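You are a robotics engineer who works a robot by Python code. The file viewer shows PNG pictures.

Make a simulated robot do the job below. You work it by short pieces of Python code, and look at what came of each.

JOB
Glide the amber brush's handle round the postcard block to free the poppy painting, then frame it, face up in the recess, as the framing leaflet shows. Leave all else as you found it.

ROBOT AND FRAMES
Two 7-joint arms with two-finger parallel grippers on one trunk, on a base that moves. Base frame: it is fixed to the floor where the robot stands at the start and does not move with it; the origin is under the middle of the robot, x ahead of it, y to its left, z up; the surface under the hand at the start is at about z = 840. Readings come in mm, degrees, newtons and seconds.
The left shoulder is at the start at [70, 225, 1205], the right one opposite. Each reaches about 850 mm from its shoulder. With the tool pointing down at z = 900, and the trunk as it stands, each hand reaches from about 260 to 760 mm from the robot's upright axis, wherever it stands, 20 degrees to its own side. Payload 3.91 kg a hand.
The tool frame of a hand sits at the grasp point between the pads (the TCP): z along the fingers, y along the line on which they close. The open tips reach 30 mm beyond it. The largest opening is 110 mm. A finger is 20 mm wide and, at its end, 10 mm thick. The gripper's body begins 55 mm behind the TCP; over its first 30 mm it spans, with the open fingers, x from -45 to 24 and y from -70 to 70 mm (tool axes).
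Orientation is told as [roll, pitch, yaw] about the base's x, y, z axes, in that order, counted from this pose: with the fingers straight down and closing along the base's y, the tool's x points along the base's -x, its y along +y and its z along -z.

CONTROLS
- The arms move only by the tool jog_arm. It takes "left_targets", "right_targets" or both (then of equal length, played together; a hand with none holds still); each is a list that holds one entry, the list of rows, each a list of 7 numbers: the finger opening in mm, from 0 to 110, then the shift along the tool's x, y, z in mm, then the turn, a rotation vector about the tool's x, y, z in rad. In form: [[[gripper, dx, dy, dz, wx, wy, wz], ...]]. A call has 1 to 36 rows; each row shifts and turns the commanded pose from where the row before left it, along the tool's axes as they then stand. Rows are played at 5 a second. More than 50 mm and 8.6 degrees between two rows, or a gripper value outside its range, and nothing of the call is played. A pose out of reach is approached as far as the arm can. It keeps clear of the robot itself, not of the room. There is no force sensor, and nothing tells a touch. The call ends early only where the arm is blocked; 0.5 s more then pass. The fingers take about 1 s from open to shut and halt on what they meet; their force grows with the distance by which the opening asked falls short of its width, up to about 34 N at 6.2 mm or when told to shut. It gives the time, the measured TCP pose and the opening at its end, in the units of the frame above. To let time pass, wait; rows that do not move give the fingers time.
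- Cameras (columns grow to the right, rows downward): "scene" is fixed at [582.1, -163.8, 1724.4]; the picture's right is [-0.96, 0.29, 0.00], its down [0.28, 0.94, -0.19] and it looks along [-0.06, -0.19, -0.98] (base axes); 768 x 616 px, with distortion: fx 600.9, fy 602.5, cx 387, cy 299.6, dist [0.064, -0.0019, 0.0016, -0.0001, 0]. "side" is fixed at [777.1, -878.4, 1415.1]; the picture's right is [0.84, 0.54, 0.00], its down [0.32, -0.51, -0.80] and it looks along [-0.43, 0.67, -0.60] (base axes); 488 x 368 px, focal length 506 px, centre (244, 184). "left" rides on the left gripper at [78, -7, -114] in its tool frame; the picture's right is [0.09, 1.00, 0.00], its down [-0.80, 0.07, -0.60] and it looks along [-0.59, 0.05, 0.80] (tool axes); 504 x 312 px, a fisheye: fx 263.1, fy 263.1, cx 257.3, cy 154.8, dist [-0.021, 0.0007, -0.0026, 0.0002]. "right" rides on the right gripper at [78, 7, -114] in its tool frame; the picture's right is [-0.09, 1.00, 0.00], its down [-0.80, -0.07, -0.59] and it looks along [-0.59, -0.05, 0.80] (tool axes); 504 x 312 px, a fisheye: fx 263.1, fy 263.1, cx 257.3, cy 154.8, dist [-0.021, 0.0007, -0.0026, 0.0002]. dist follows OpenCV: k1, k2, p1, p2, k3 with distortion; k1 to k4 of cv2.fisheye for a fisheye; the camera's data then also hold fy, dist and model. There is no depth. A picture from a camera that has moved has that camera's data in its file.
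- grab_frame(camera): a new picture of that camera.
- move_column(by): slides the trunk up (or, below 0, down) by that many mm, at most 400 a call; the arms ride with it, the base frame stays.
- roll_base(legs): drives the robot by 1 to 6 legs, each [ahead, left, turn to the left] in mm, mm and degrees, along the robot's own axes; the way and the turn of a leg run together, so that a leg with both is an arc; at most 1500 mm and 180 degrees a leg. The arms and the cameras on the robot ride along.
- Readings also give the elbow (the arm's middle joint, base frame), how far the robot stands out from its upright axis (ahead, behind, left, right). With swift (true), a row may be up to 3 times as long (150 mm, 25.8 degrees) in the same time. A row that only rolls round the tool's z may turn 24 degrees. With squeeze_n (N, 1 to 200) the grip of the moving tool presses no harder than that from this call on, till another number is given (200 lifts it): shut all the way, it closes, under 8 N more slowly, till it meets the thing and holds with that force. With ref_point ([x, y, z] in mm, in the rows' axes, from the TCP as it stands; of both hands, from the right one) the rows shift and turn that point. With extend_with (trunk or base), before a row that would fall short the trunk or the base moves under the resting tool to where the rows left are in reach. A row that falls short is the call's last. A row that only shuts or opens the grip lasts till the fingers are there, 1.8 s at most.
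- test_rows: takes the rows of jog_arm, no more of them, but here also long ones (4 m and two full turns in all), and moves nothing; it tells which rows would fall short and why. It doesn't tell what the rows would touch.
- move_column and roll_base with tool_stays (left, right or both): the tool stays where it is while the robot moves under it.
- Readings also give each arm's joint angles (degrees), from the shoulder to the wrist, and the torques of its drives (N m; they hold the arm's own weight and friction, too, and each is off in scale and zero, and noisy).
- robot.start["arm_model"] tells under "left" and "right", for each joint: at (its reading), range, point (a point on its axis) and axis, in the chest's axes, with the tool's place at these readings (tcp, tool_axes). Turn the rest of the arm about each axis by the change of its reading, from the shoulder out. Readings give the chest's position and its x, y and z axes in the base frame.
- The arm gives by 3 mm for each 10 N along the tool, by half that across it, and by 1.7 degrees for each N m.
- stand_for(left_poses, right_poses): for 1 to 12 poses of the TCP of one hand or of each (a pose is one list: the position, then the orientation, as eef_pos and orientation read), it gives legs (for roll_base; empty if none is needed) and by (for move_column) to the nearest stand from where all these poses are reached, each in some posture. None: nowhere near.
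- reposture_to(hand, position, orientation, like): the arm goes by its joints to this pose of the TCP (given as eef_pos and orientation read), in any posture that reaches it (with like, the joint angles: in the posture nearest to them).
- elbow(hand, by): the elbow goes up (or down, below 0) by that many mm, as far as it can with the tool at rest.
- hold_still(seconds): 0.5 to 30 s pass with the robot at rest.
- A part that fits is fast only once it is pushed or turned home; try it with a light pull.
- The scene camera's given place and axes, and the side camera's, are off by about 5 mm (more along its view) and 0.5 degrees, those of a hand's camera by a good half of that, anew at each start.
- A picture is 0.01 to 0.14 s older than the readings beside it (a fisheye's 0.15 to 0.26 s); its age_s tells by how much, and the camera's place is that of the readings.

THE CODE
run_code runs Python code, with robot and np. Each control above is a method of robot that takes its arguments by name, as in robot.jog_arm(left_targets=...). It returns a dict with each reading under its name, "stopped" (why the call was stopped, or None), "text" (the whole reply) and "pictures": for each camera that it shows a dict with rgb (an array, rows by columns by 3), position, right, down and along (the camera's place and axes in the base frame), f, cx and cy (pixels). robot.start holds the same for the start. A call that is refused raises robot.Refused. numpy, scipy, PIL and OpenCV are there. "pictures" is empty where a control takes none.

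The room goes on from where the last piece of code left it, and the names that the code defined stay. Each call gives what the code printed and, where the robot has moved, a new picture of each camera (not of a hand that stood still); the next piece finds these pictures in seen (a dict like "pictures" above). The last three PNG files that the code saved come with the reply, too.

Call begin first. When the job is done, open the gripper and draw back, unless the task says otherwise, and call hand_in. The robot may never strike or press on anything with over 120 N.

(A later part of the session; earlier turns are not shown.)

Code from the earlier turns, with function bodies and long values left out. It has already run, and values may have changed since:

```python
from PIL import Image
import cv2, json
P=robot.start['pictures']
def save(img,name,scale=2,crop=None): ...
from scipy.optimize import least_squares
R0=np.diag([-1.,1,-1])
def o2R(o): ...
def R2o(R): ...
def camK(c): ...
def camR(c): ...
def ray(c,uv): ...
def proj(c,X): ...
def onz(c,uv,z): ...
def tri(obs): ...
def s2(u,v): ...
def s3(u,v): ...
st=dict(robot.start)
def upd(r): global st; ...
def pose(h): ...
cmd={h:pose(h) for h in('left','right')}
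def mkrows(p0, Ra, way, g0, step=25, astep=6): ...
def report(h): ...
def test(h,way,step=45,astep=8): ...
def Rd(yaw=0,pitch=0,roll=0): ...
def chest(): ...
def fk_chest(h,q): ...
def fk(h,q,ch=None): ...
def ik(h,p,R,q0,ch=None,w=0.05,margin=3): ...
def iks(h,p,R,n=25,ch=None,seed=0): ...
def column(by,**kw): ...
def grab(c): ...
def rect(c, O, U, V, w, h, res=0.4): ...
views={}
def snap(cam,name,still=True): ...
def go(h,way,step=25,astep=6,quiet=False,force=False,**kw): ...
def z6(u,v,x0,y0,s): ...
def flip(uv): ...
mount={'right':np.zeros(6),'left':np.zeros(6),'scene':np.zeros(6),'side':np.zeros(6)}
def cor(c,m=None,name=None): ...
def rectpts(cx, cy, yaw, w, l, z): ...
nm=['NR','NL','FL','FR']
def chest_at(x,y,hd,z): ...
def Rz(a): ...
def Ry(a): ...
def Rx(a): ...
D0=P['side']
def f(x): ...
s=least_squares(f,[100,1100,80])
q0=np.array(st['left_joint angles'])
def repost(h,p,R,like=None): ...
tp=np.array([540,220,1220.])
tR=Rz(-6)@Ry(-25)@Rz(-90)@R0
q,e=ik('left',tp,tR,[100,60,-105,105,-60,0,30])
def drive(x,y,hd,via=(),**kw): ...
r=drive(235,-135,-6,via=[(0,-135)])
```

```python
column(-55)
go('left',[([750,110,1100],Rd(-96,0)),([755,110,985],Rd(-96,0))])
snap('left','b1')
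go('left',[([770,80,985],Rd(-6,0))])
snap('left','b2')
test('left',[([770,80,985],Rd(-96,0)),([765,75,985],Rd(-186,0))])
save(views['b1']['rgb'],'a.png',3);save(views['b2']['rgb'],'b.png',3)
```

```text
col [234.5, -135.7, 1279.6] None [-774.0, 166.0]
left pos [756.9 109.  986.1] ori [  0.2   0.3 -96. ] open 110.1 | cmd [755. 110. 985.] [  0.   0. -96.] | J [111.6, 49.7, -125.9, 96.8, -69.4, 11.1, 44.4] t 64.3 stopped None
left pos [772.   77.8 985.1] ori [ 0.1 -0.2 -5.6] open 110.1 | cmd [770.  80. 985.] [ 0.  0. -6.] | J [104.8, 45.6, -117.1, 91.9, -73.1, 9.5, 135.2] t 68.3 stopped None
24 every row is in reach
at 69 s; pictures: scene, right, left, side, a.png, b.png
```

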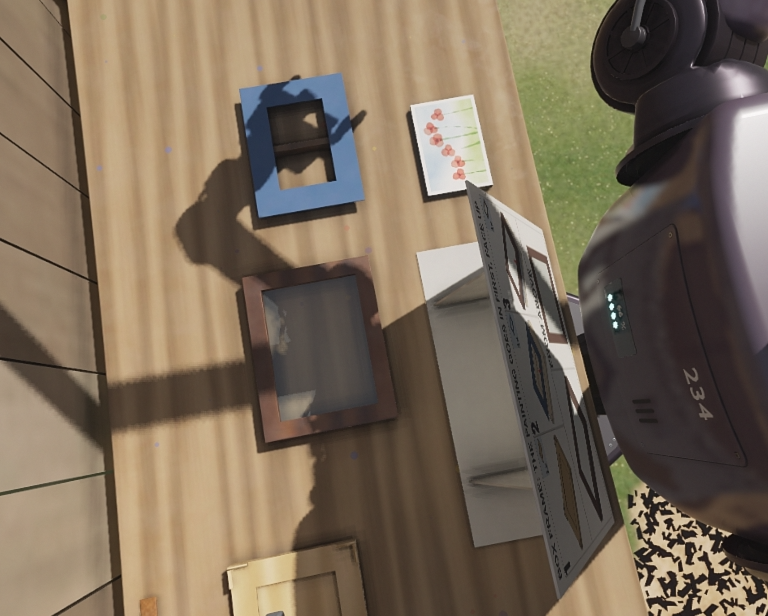

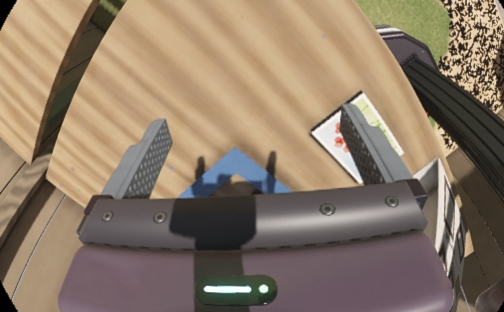

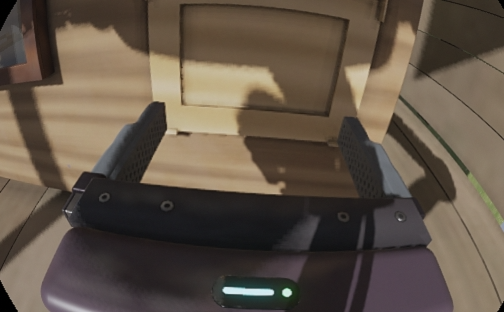

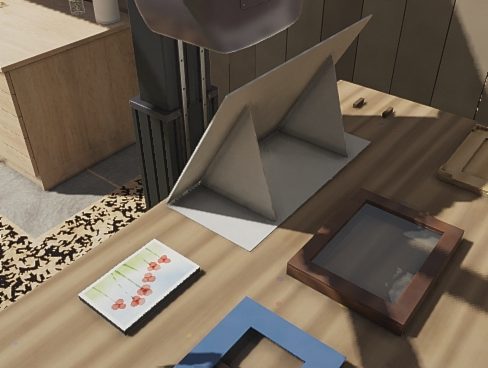

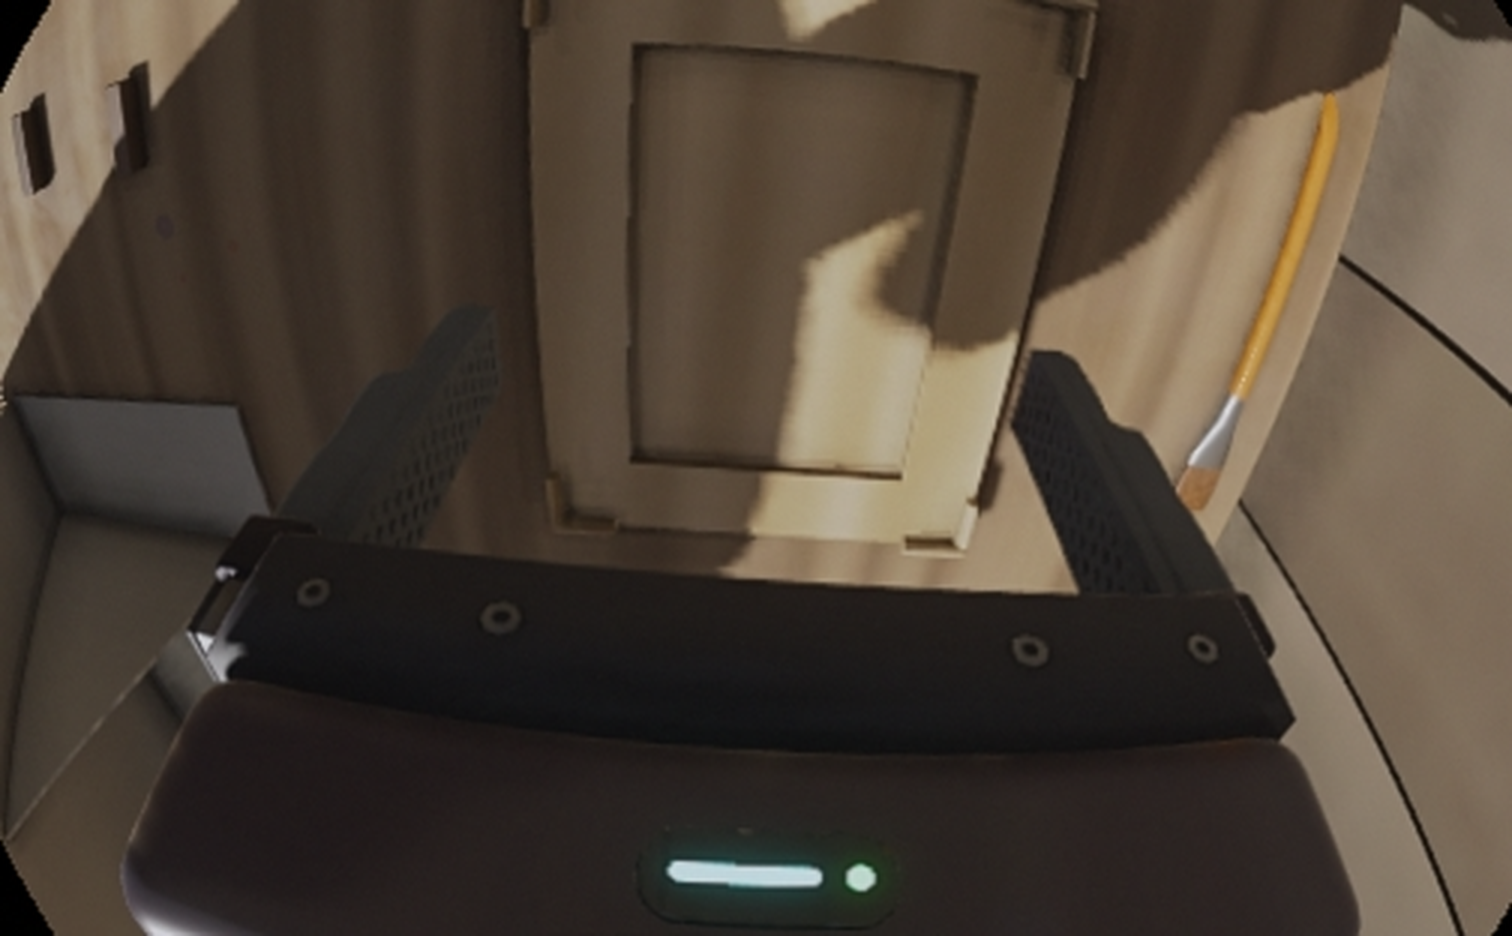

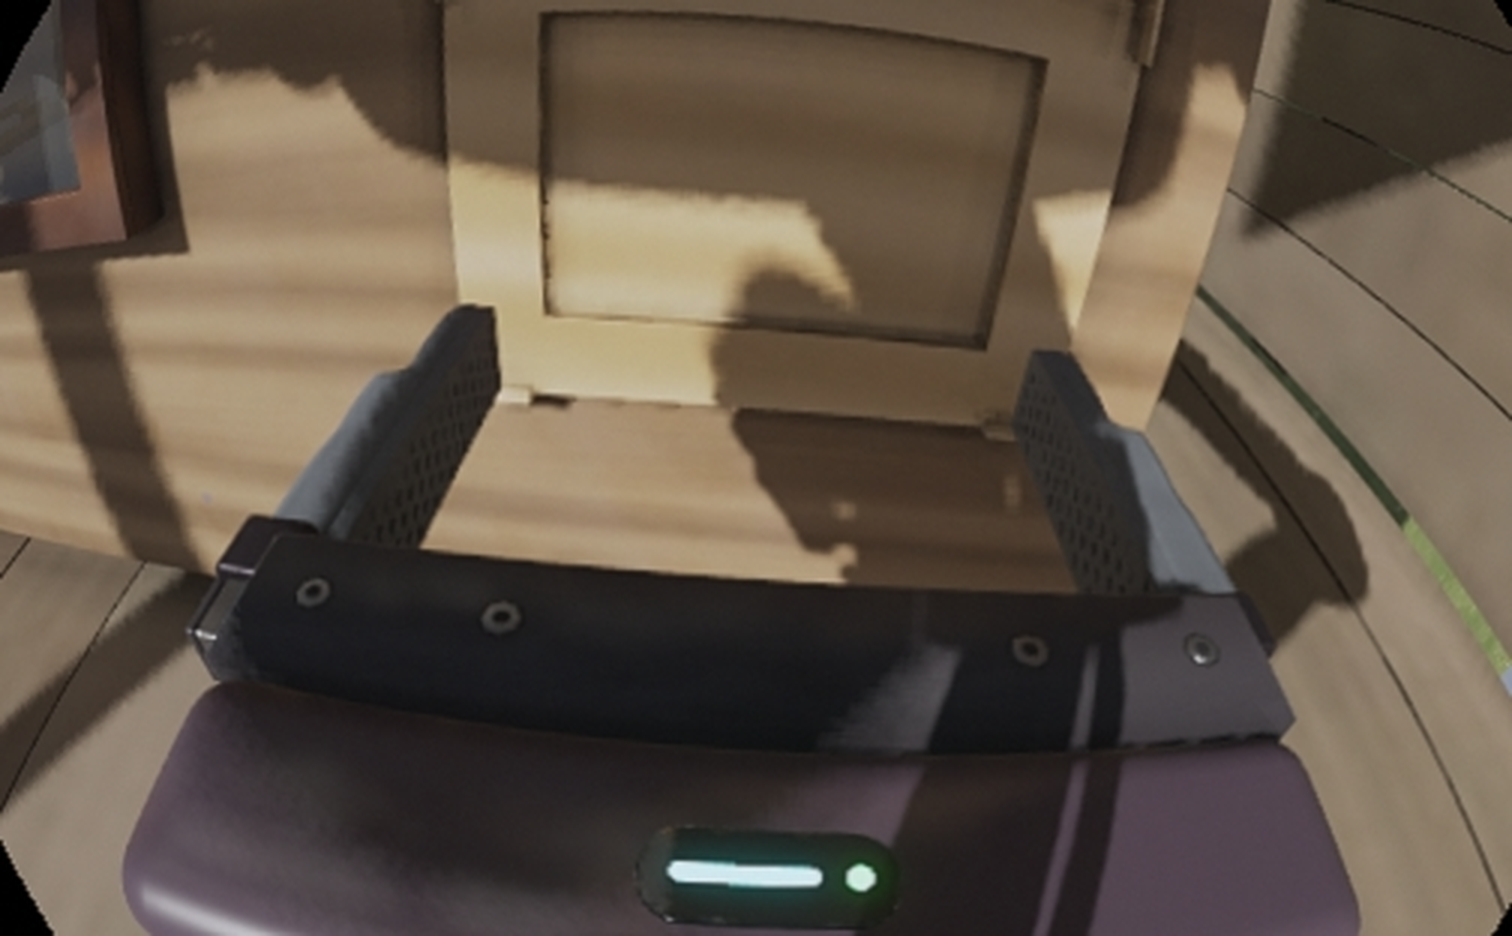

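```python
go('left',[([770,80,985],Rd(-96,0)),([775,75,985],Rd(-186,0))],astep=8)
snap('left','b3')
go('left',[([760,100,985],Rd(-96,0)),([730,120,960],Rd(-60,-10)),([720,130,910],Rd(-50,-35))],astep=8)
snap('left','b4')
save(views['b3']['rgb'],'a.png',3);save(views['b4']['rgb'],'b.png',3)
```

```text
left pos [777.5  74.4 984.3] ori [ -0.2  -0.1 174.4] open 110.1 | cmd [775.  75. 985.] [  0.   0. 174.] | J [110.7, 41.2, -127.1, 91.4, -66.5, 14.8, -41.8] t 74.5 stopped None
left pos [721.9 127.7 909.6] ori [  0.1 -34.8 -50.1] open 110.1 | cmd [720. 130. 910.] [ -0. -35. -50.] | J [83.8, 83.0, -114.2, 109.6, -28.7, 2.6, 67.3] t 79.8 stopped None
at 80 s; pictures: scene, left, side, a.png, b.png
```

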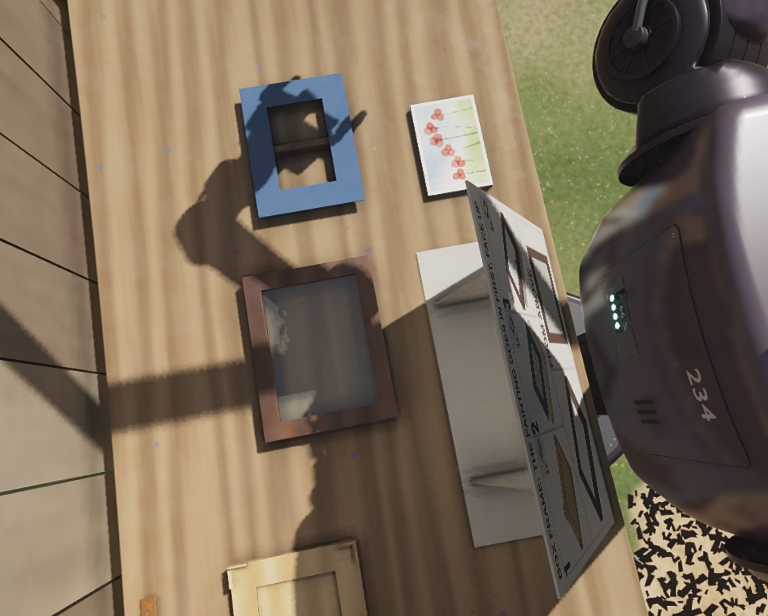

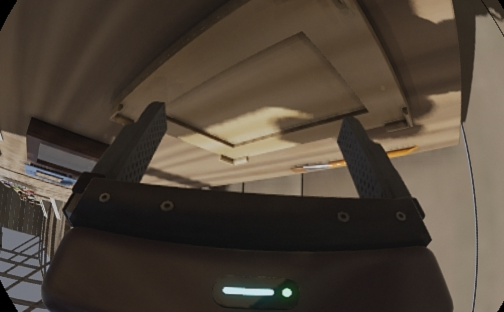

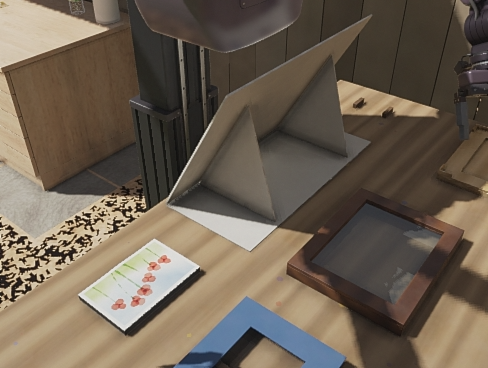

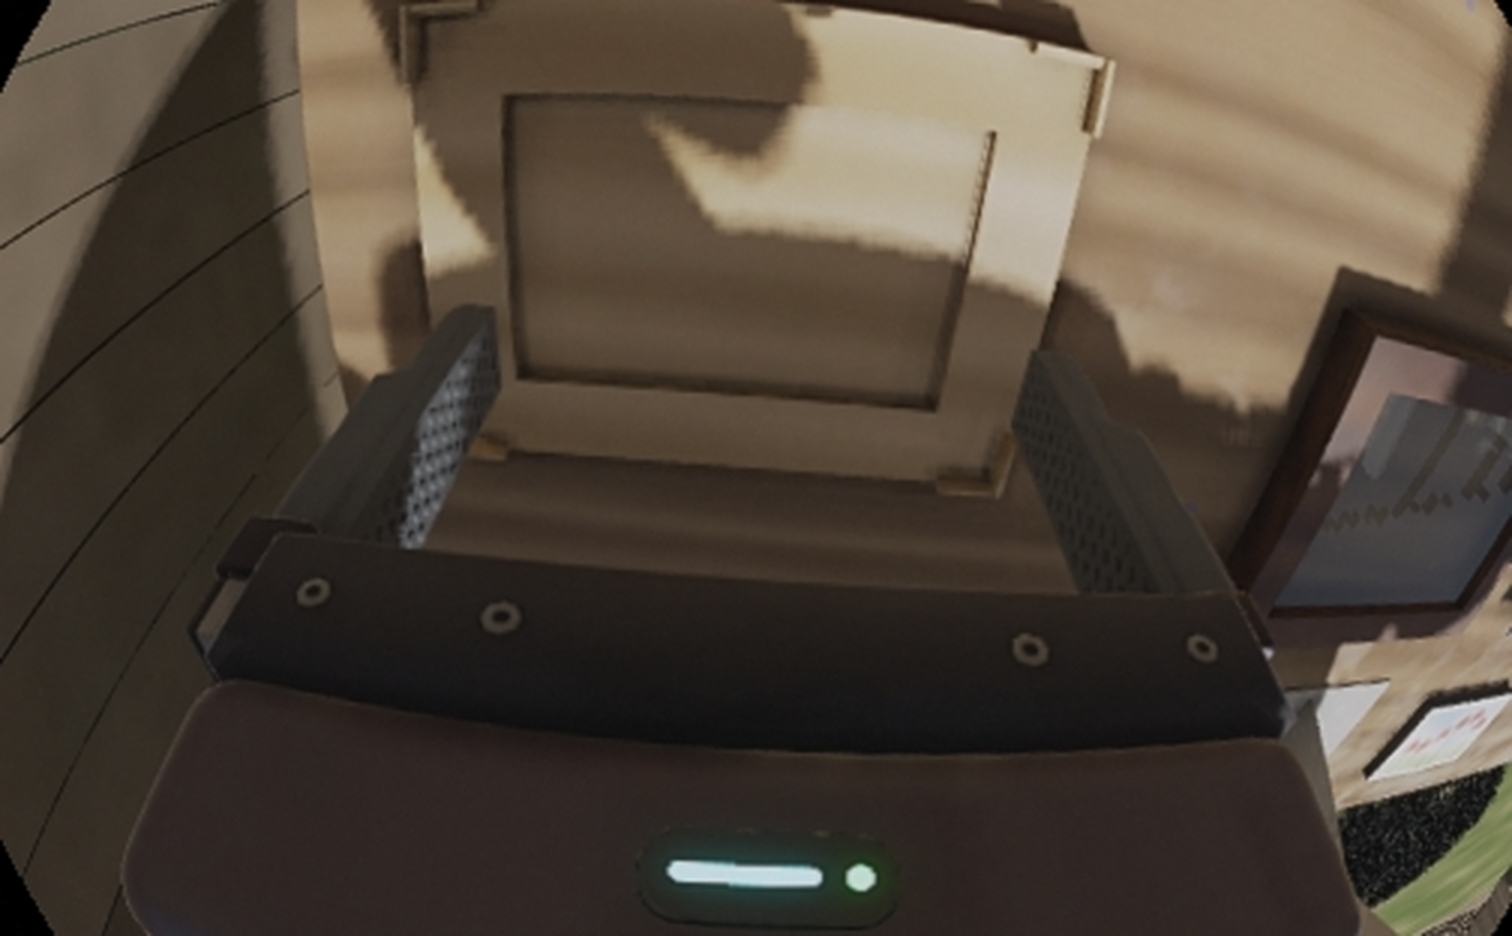

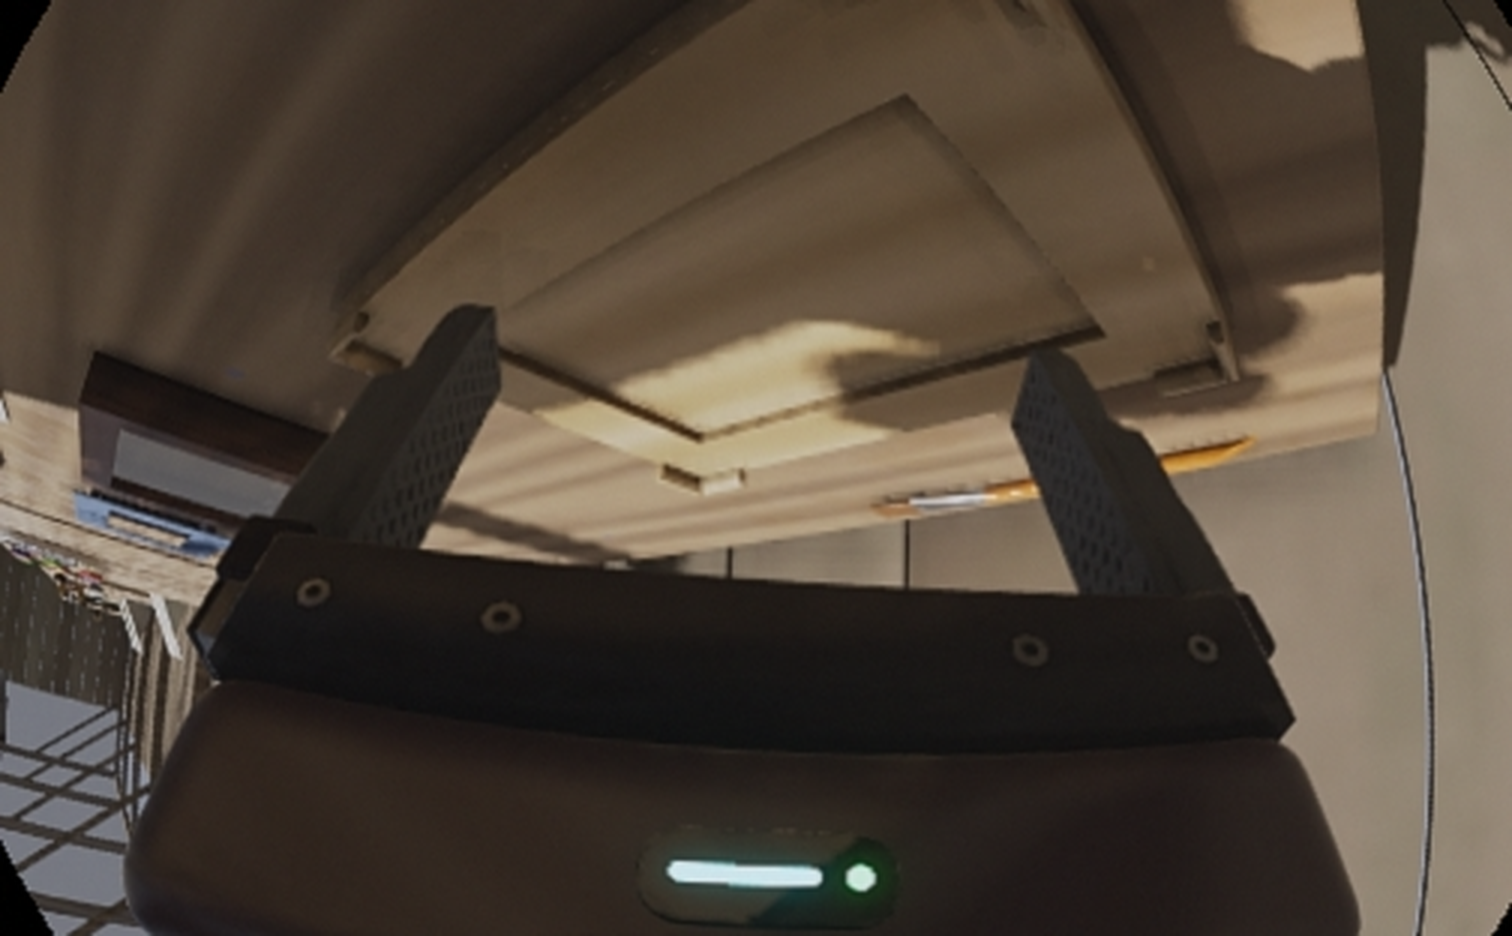

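```python
obsL={'b1':dict(NL=s3(632,43),FL=s3(978,74),NR=s3(630,462),FR=s3(900,479)),
'b2':dict(NR=s3(539,12),NL=s3(1048,58),FR=s3(545,316),FL=s3(987,350)),
'b3':dict(FL=s3(503,94),FR=s3(996,131),NL=s3(517,379),NR=s3(936,411)),
'b4':dict(NL=s3(906,94),FL=s3(1106,337),FR=s3(702,443))}
def f(x):
    C=dict(zip(nm,rectpts(*x[6:12]))); res=[]
    for v,o in obsL.items():
        c=cor(views[v],x[:6])
        for k,uv in o.items(): res+=list(proj(c,C[k])[0]-uv)
    return np.r_[res,x[:3]/3*.5,x[3:6]/.3*.5]
s=least_squares(f,np.r_[np.zeros(6),760,80,-6,104,154,850])
print(np.round(s.x,2).tolist()); print(np.round(s.fun,1))
mount['left']=s.x[:6].copy(); REC=s.x[6:].copy()
c1,c4=cor(views['b1']),cor(views['b4'])
print('tip',tri([(c1,s3(1328,93)),(c4,s3(1254,439))]),'ferrule',tri([(c1,s3(1238,398)),(c4,s3(985,496))]),'hair',tri([(c1,s3(1192,508)),(c4,s3(878,513))]))
print(onz(c1,[s3(1328,93),s3(1238,398),s3(1192,508)],844))
RB=Rz(-6)@Ry(-25)@Rz(-90)@R0
go('left',[([760,110,980],Rd(-80,-10)),([925,110,935],RB)],astep=8)
a=snap('left','br1'); save(a['rgb'],'a.png',3)
```

```text
[4.22, -0.52, 2.21, -0.29, 0.49, -0.05, 763.64, 83.89, -5.95, 105.18, 155.12, 854.1]
[-1.3  0.1 -1.2  0.1 -0.9 -0.  -0.6  0.3  0.5  0.1 -0.1  0.4  0.4 -0.1 -0.5  0.2  0.1 -0.5  0.4 -0.3  0.5 -0.5  0.7 -0.4  0.5  0.4  0.7 -0.1  0.5
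  0.2  0.7 -0.1  0.4 -0.5  0.8 -0.1]
tip (array([969.8, 166.7, 841.8]), [0.9, 0.8]) ferrule (array([957.4,  32.4, 844. ]), [0.5, 0.5]) hair (array([952.8, -30. , 842.5]), [1.5, 1.3])
[[968.4 167.9 844. ]
 [957.6  33.1 844. ]
 [952.4 -26.6 844. ]]
left pos [927.4 108.7 935.2] ori [ 24.6   0.2 -96.1] open 110.1 | cmd [925. 110. 935.] [ 25.   0. -96.] | J [95.1, 40.7, -120.1, 70.2, -44.7, -0.9, 32.8] t 83.1 stopped None
at 84 s; pictures: scene, left, side, a.png
```

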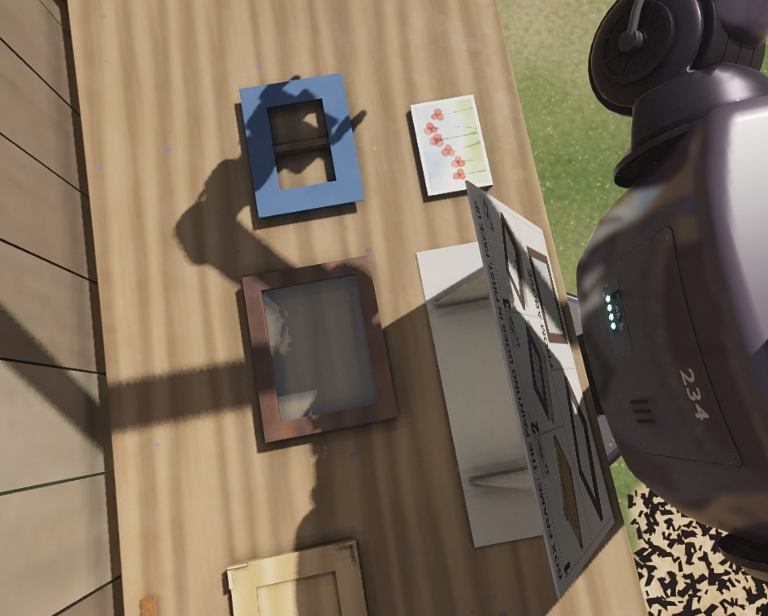

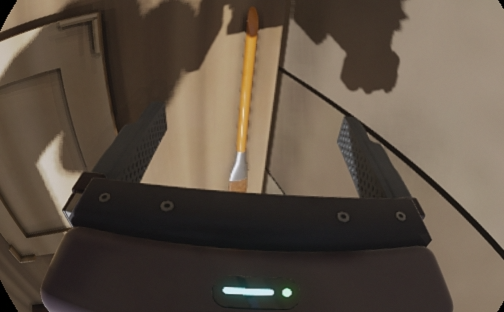

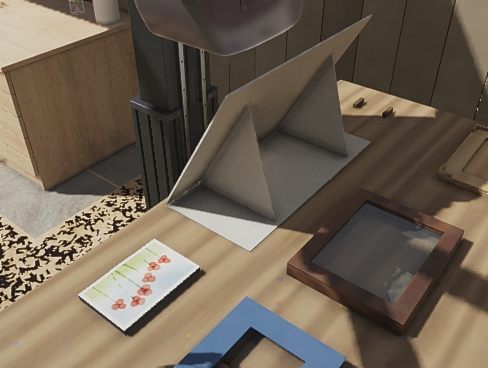

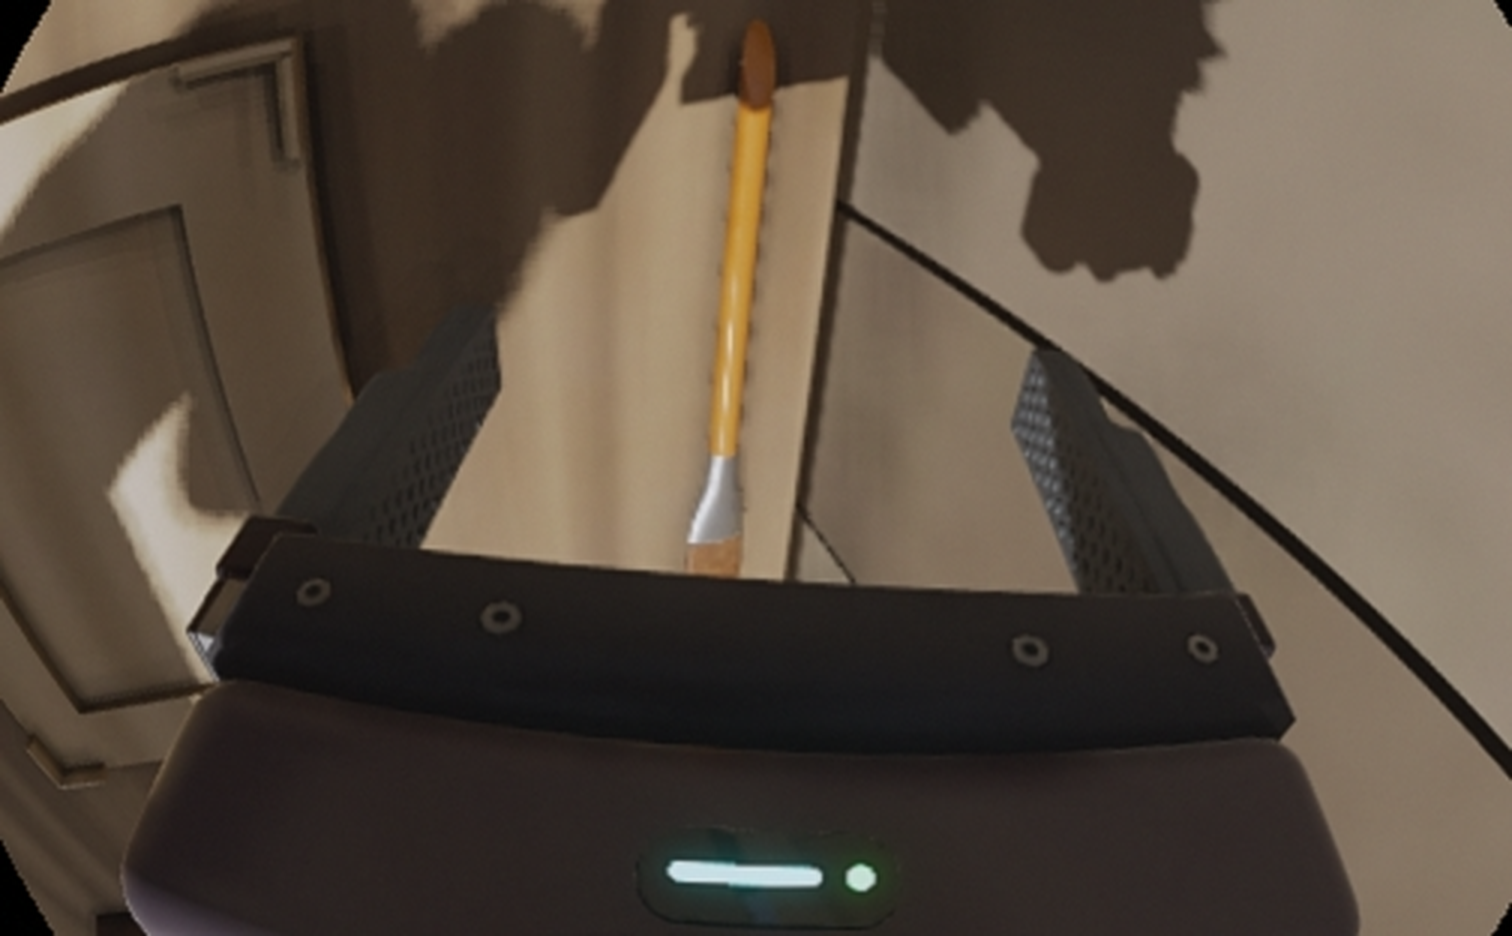

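```python
cb=cor(views['br1'])
def vline(obs):
    A=[];b=[]
    for c,uv in obs:
        d=ray(c,uv)[0]; n=np.array([-d[1],d[0]]); n/=np.linalg.norm(n); A.append(n); b.append(n@c['position'][:2])
    x,res,_,_=np.linalg.lstsq(np.array(A),np.array(b),rcond=None); return x,np.array(A)@x-b
print(vline([(c1,s3(1345,261)),(c1,s3(1505,395)),(cb,s3(842,206)),(cb,s3(1200,475)),(cb,s3(1505,765)),(c4,s3(1412,480)),(c4,s3(1430,720))]))
print(vline([(c1,s3(1243,505)),(c1,s3(1455,925)),(cb,s3(803,510)),(cb,s3(853,578)),(c4,s3(907,550))]))
print('edge',onz(cb,[s3(862,10),s3(835,200),s3(785,575)],840),onz(c1,[s3(1398,30),s3(1340,255),s3(1220,535)],840))
print('tip',tri([(c1,s3(1328,93)),(c4,s3(1254,439)),(cb,s3(758,20))]),'ferrule',tri([(c1,s3(1238,398)),(c4,s3(985,496)),(cb,s3(724,457))]))
print(onz(cb,[s3(738,150),s3(770,150),s3(713,430),s3(737,430)],844))
save(views['b4']['rgb'],'a.png',10,(370,130,440,175))
```

```text
(array([833.4, 208.6]), array([ 45.3,  45.4, -17.8, -18.5, -18.3, -21.2, -20. ]))
(array([1015.4,  -59.6]), array([-1. ,  0.1,  0.1,  0.1,  0.7]))
edge [[1005.7  169.6  840. ]
 [ 998.1  112.   840. ]
 [ 981.   -38.6  840. ]] [[1006.   202.5  840. ]
 [ 995.9  101.5  840. ]
 [ 978.8  -48.2  840. ]]
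tip (array([973.1, 166.8, 840. ]), [1.3, 1.4, 1.9]) ferrule (array([957.2,  32.4, 844.2]), [0.6, 0.4, 0.3])
[[966.1 132.7 844. ]
 [975.4 131.4 844. ]
 [954.1  43.8 844. ]
 [962.3  41.2 844. ]]
at 84 s; pictures: a.png
```

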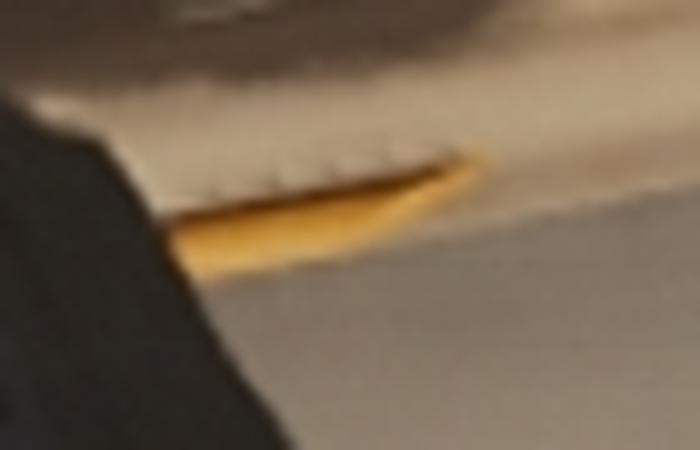

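```python
print(vline([(c1,s3(1345,261)),(c1,s3(1505,395)),(cb,s3(842,206)),(cb,s3(1200,475)),(cb,s3(1505,765))]))
go('left',[([760,170,1020],Rd(-75,0))])
column(45)
drive(250,-115,-28)
report('left');report('right')
def RBt(t): return Rz(-7)@Ry(-t)@Rz(-90)@R0
test('left',[([900,90,960],RBt(5)),([962,88,873],RBt(5))])
```

```text
(array([1027.3,   88.9]), array([-0.1,  0.2, -1.2,  1. ,  0.2]))
left pos [ 763.3  169.2 1019.3] ori [ -0.2  -0.1 -75.1] open 110.1 | cmd [ 760.  170. 1020.] [  0.  -0. -75.] | J [111.8, 57.3, -119.7, 92.1, -78.4, 11.3, 53.4] t 85.7 stopped None
col [235.9, -135.4, 1323.6] None [-819.0, 121.0]
base [252.1, -118.3, -27.6] stopped None chest [256.2, -120.1, 1324.6]
left pos [ 860.4  -38.2 1063.7] ori [ -0.2   0.1 -97.2] open 110.1 | cmd [ 860.4  -38.2 1063.7] [ -0.2   0.1 -97.2] | J [112.6, 57.2, -120.7, 92.2, -78.1, 11.7, 53.6] t 89.3 stopped None
right pos [ 147.7 -738.9 1119.2] ori [-0.1  0.  22.3] open 109.9 | cmd [ 147.7 -738.9 1119.2] [-0.1  0.  22.3] | J [35.5, 134.8, -62.4, 110.6, -61.1, 26.6, 32.3] t 89.3 stopped None
7 every row is in reach
at 89 s; pictures: scene, right, left, side
```

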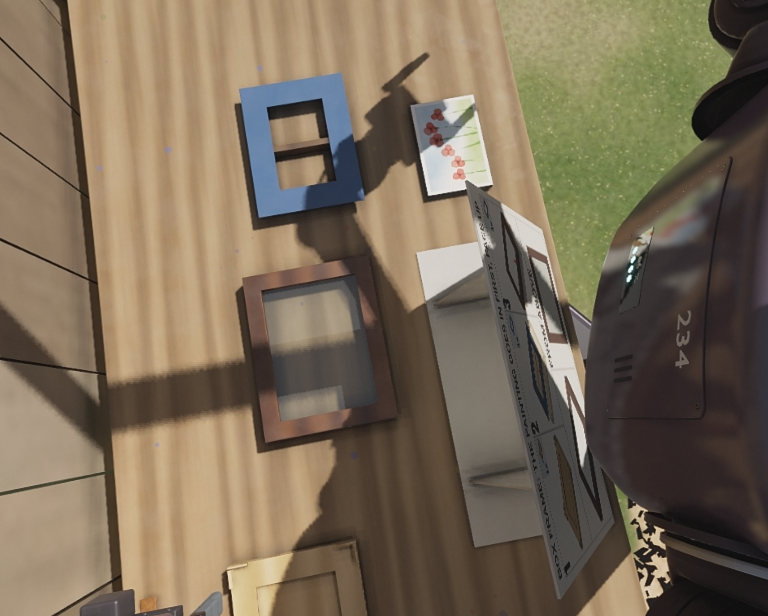

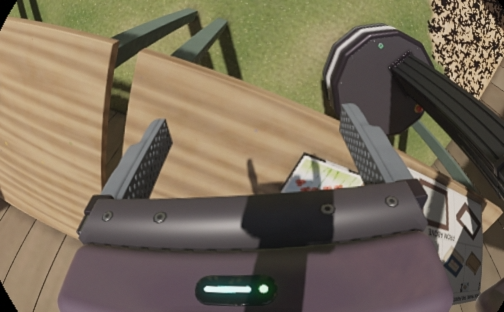

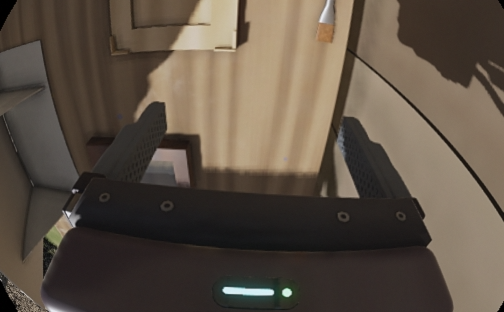

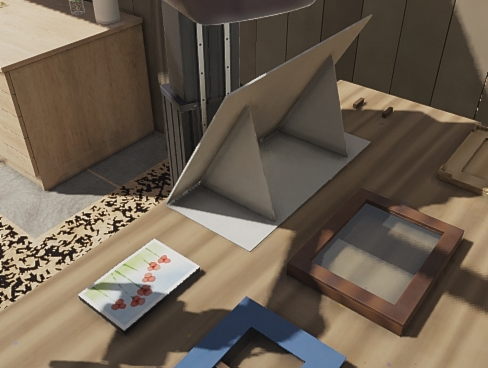

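```python
go('left',[([740,-190,1000],Rd(-97,0),22)])
sS=snap('scene','gS'); sD=snap('side','gD',still=False)
p,R=pose('left')
def draw(c,pts,name,scale=4,crop=None,col=(255,0,0),lines=(),img=None):
    im=Image.fromarray(c['rgb'] if img is None else img); x0,y0=(crop[0],crop[1]) if crop else (0,0)
    if crop: im=im.crop(crop)
    im=np.array(im.resize((int(im.width*scale),int(im.height*scale)),Image.LANCZOS))
    T=lambda X:(proj(c,X)-[x0,y0]+.5)*scale-.5
    for uv in (T(pts) if len(pts) else []): cv2.circle(im,tuple(int(round(v)) for v in uv),3,col,-1)
    for L in lines:
        L=np.array(L,float); 
        for a,b in zip(L[:-1],L[1:]):
            uv=T(a+np.linspace(0,1,20)[:,None]*(b-a)); cv2.polylines(im,[np.round(uv).astype(np.int32)],False,col,1,cv2.LINE_AA)
    Image.fromarray(im).save(name)
pts=[p+R@np.array([x,y,z]) for x,y,z in[(0,0,30),(0,60,-55),(0,-60,-55),(0,70,-55),(0,-70,-55),(0,60,-100),(0,-60,-100)]]
print(proj(sS,p),proj(sD,p))
u,v=proj(sS,p)[0].astype(int); draw(sS,pts,'a.png',4,(u-130,v-110,u+130,v+130))
u,v=proj(sD,p)[0].astype(int); draw(sD,pts,'b.png',5,(u-100,max(0,v-130),min(488,u+100),v+50))
```

```text
left pos [ 738.2 -188.6 1001.6] ori [ -0.2   0.1 -97.1] open 22.2 | cmd [ 740. -190. 1000.] [  0.   0. -97.] | J [101.0, 37.6, -115.0, 103.5, -70.2, 4.4, 85.4] t 91.7 stopped None
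[[251.2 438. ]] [[478.7 162.9]]
at 92 s; pictures: scene, left, side, a.png, b.png
```

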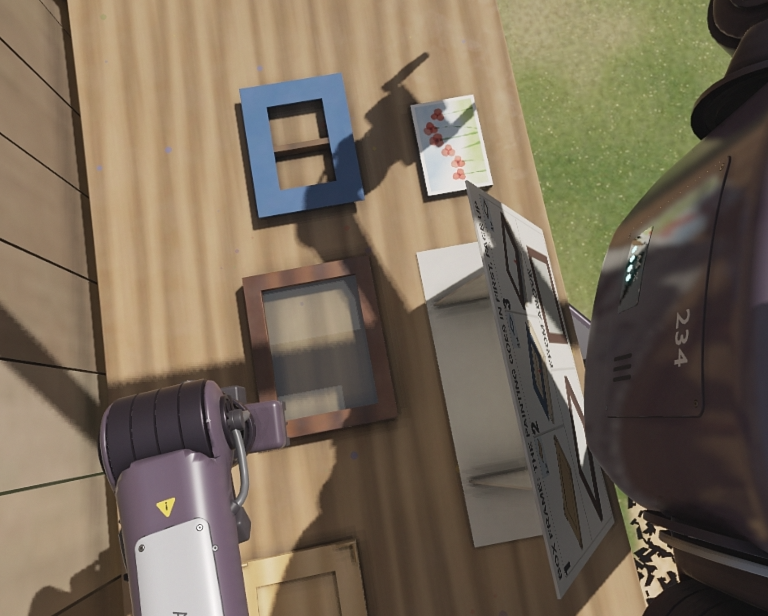

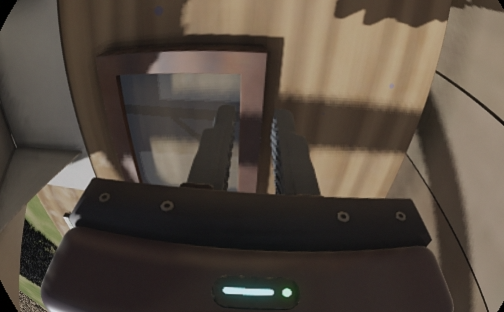

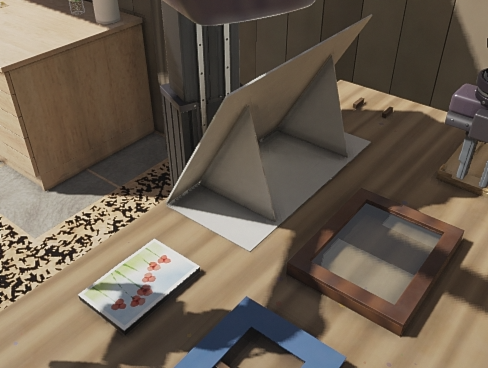

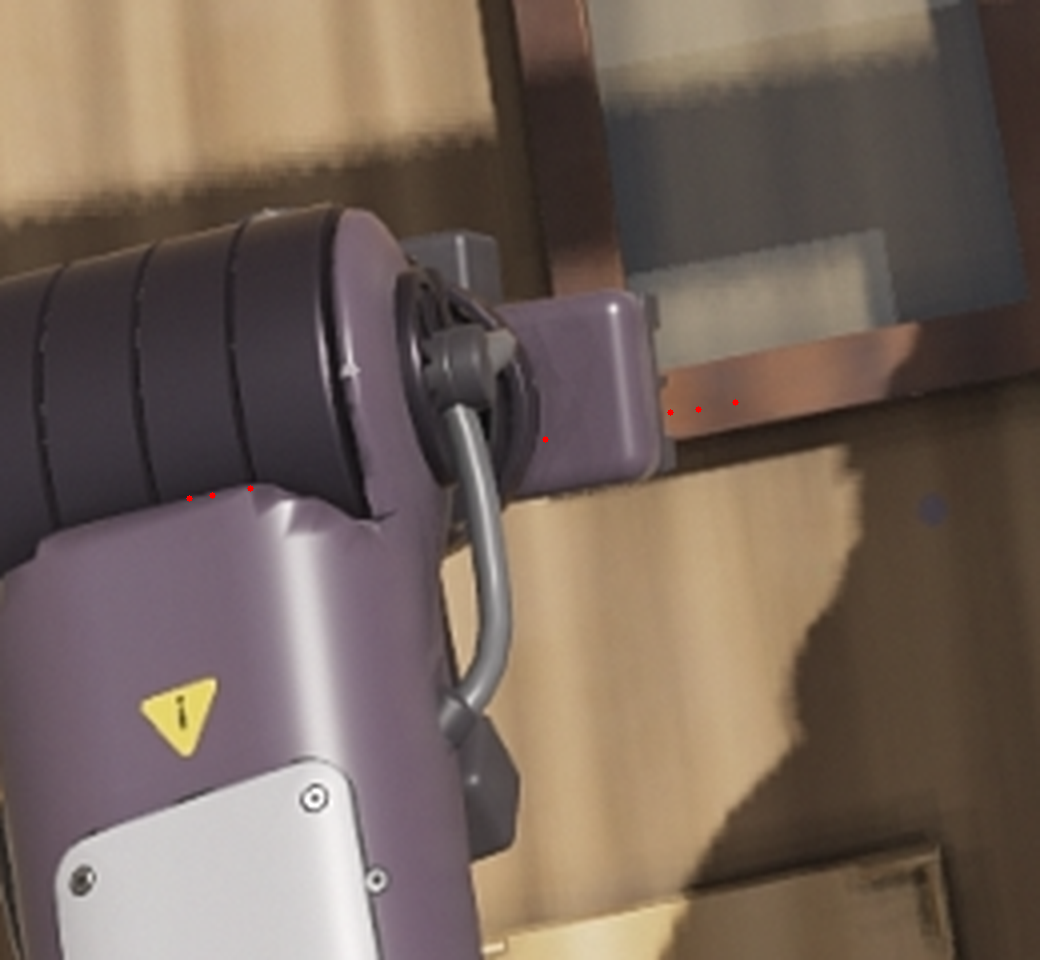

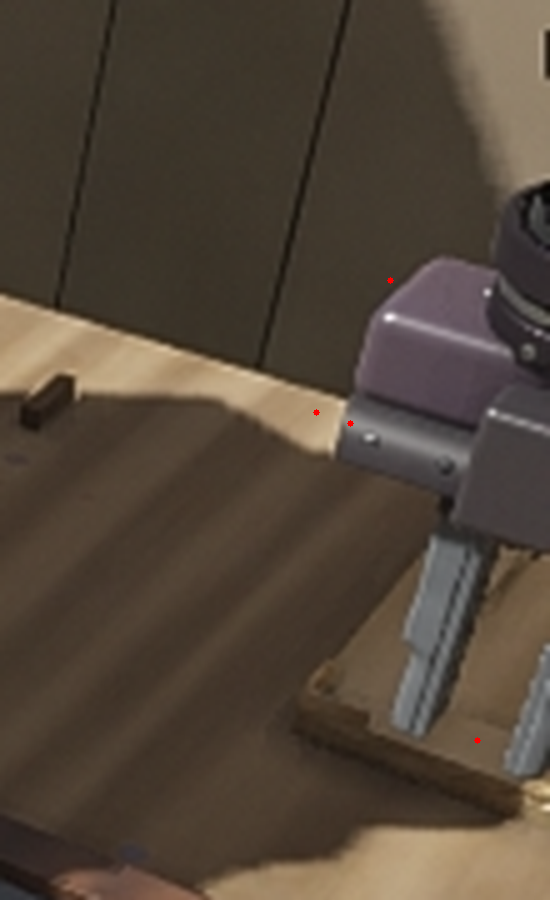

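```python
def tipTCP(tip,R): return np.array(tip,float)-30*R[:,2]
def fingerlines(h,c,g=None):
    p,R=c['tcp']; g=(st[h+'_opening'] if g is None else g)/2; L=[]
    for sgn in(1,-1):
        L.append([p+R@np.array(v,float) for v in[(10,sgn*g,0),(10,sgn*g,30),(-10,sgn*g,30),(-10,sgn*g,0)]])
        L.append([p+R@np.array(v,float) for v in[(10,sgn*g,30),(10,sgn*(g+10),30)]])
    return L
RB=RBt(7)
go('left',[([880,60,980],RB),(tipTCP([955,86,880],RB),RB)],step=20)
a=snap('left','br2'); c=cor(a)
draw(c,[[973,167,840],[957.2,32.4,844.3]],'a.png',4,(130,0,400,220),lines=fingerlines('left',a))
```

```text
left pos [952.3  86.9 909.2] ori [  7.   -0.1 -97.1] open 22.2 | cmd [951.4  86.4 909.8] [  7.   0. -97.] | J [89.4, 59.3, -123.2, 65.8, -52.2, 9.3, 32.2] t 97.5 stopped None
at 98 s; pictures: scene, left, side, a.png
```

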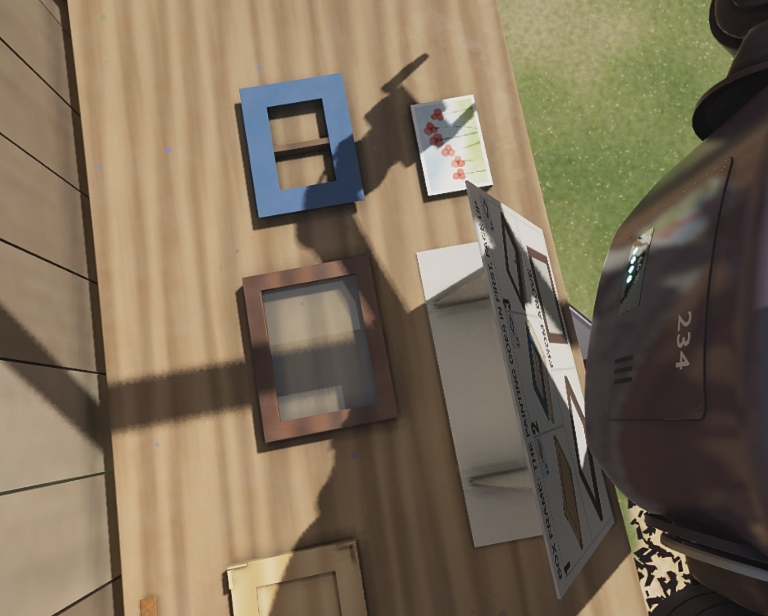

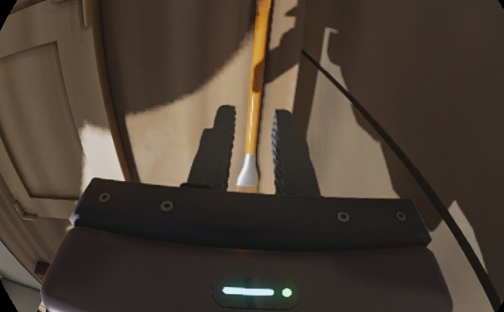

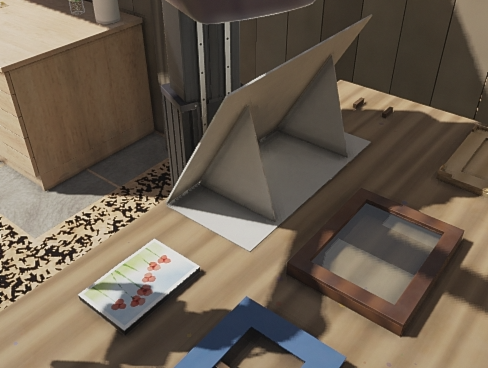

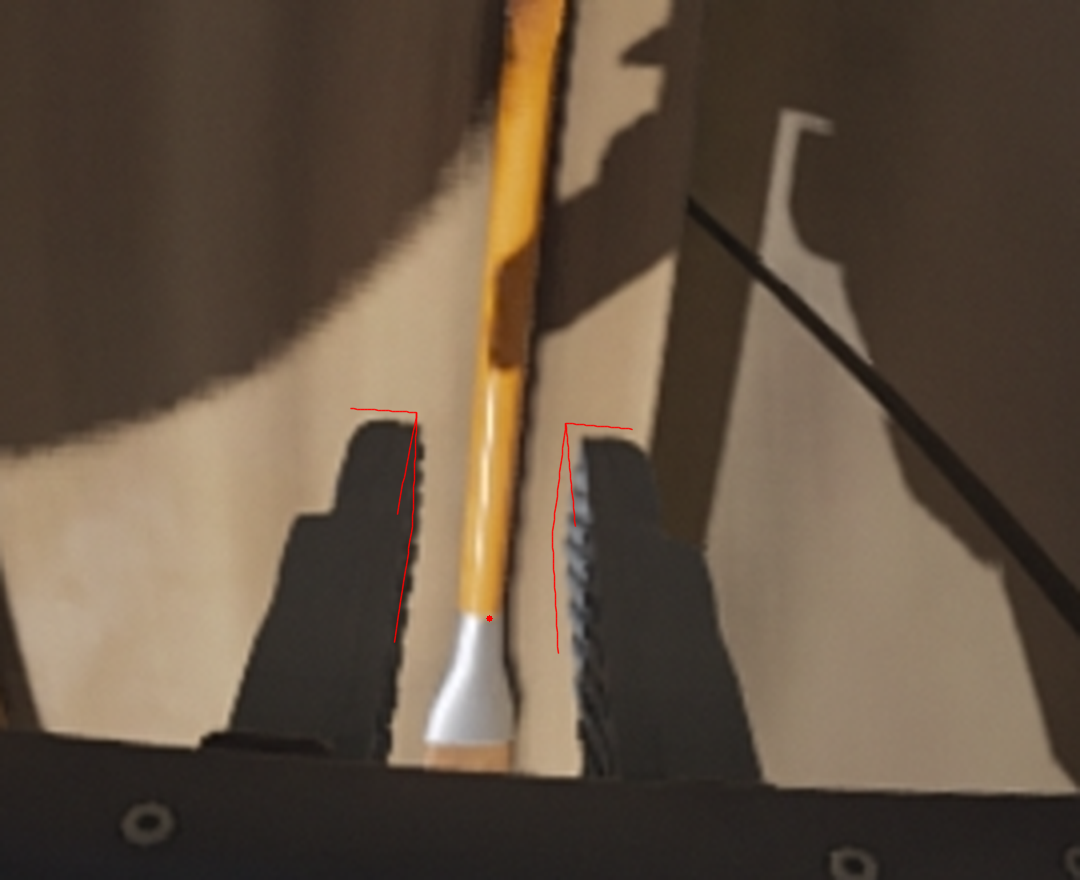

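```python
print(onz(c,[z6(520,200,130,0,4),z6(483,600,130,0,4)],844.5))
def tipm(h): p,R=pose(h); return p+30*R[:,2]
go('left',[(tipTCP([961,86,852],RB),RB,19)],step=10)
for z in (847,845,843.5,842.5,841.5):
    go('left',[(tipTCP([961.5,86,z],RB),RB)],quiet=True,force=True)
    print(z,tipm('left'),st['left_joint torques'])
a=snap('left','br3'); c=cor(a)
draw(c,[],'a.png',4,(130,0,400,220),lines=fingerlines('left',a))
```

```text
[[966.9 120.2 844.5]
 [956.1  37.4 844.5]]
left pos [959.2  84.2 881.8] ori [  6.9  -0.1 -97.1] open 19.1 | cmd [957.4  86.4 881.8] [  7.  -0. -97.] | J [84.2, 55.3, -122.8, 59.4, -48.7, 11.5, 32.1] t 99.3 stopped None
847 [962.2  84.4 846.3] [15.49, 1.71, 6.14, -2.5, 0.23, -0.05, 0.1]
845 [963.   86.7 845.6] [14.73, 1.32, 5.68, -2.71, 0.31, 0.01, 0.07]
843.5 [962.5  85.1 842.4] [14.67, 1.31, 5.89, -2.36, 0.32, -0.09, 0.11]
842.5 [961.4  85.5 842.1] [14.53, 2.08, 5.95, -2.12, 0.27, -0.15, 0.02]
841.5 [961.3  85.5 841.8] [13.95, 1.49, 5.78, -2.02, 0.31, -0.05, 0.11]
at 103 s; pictures: scene, left, side, a.png
```

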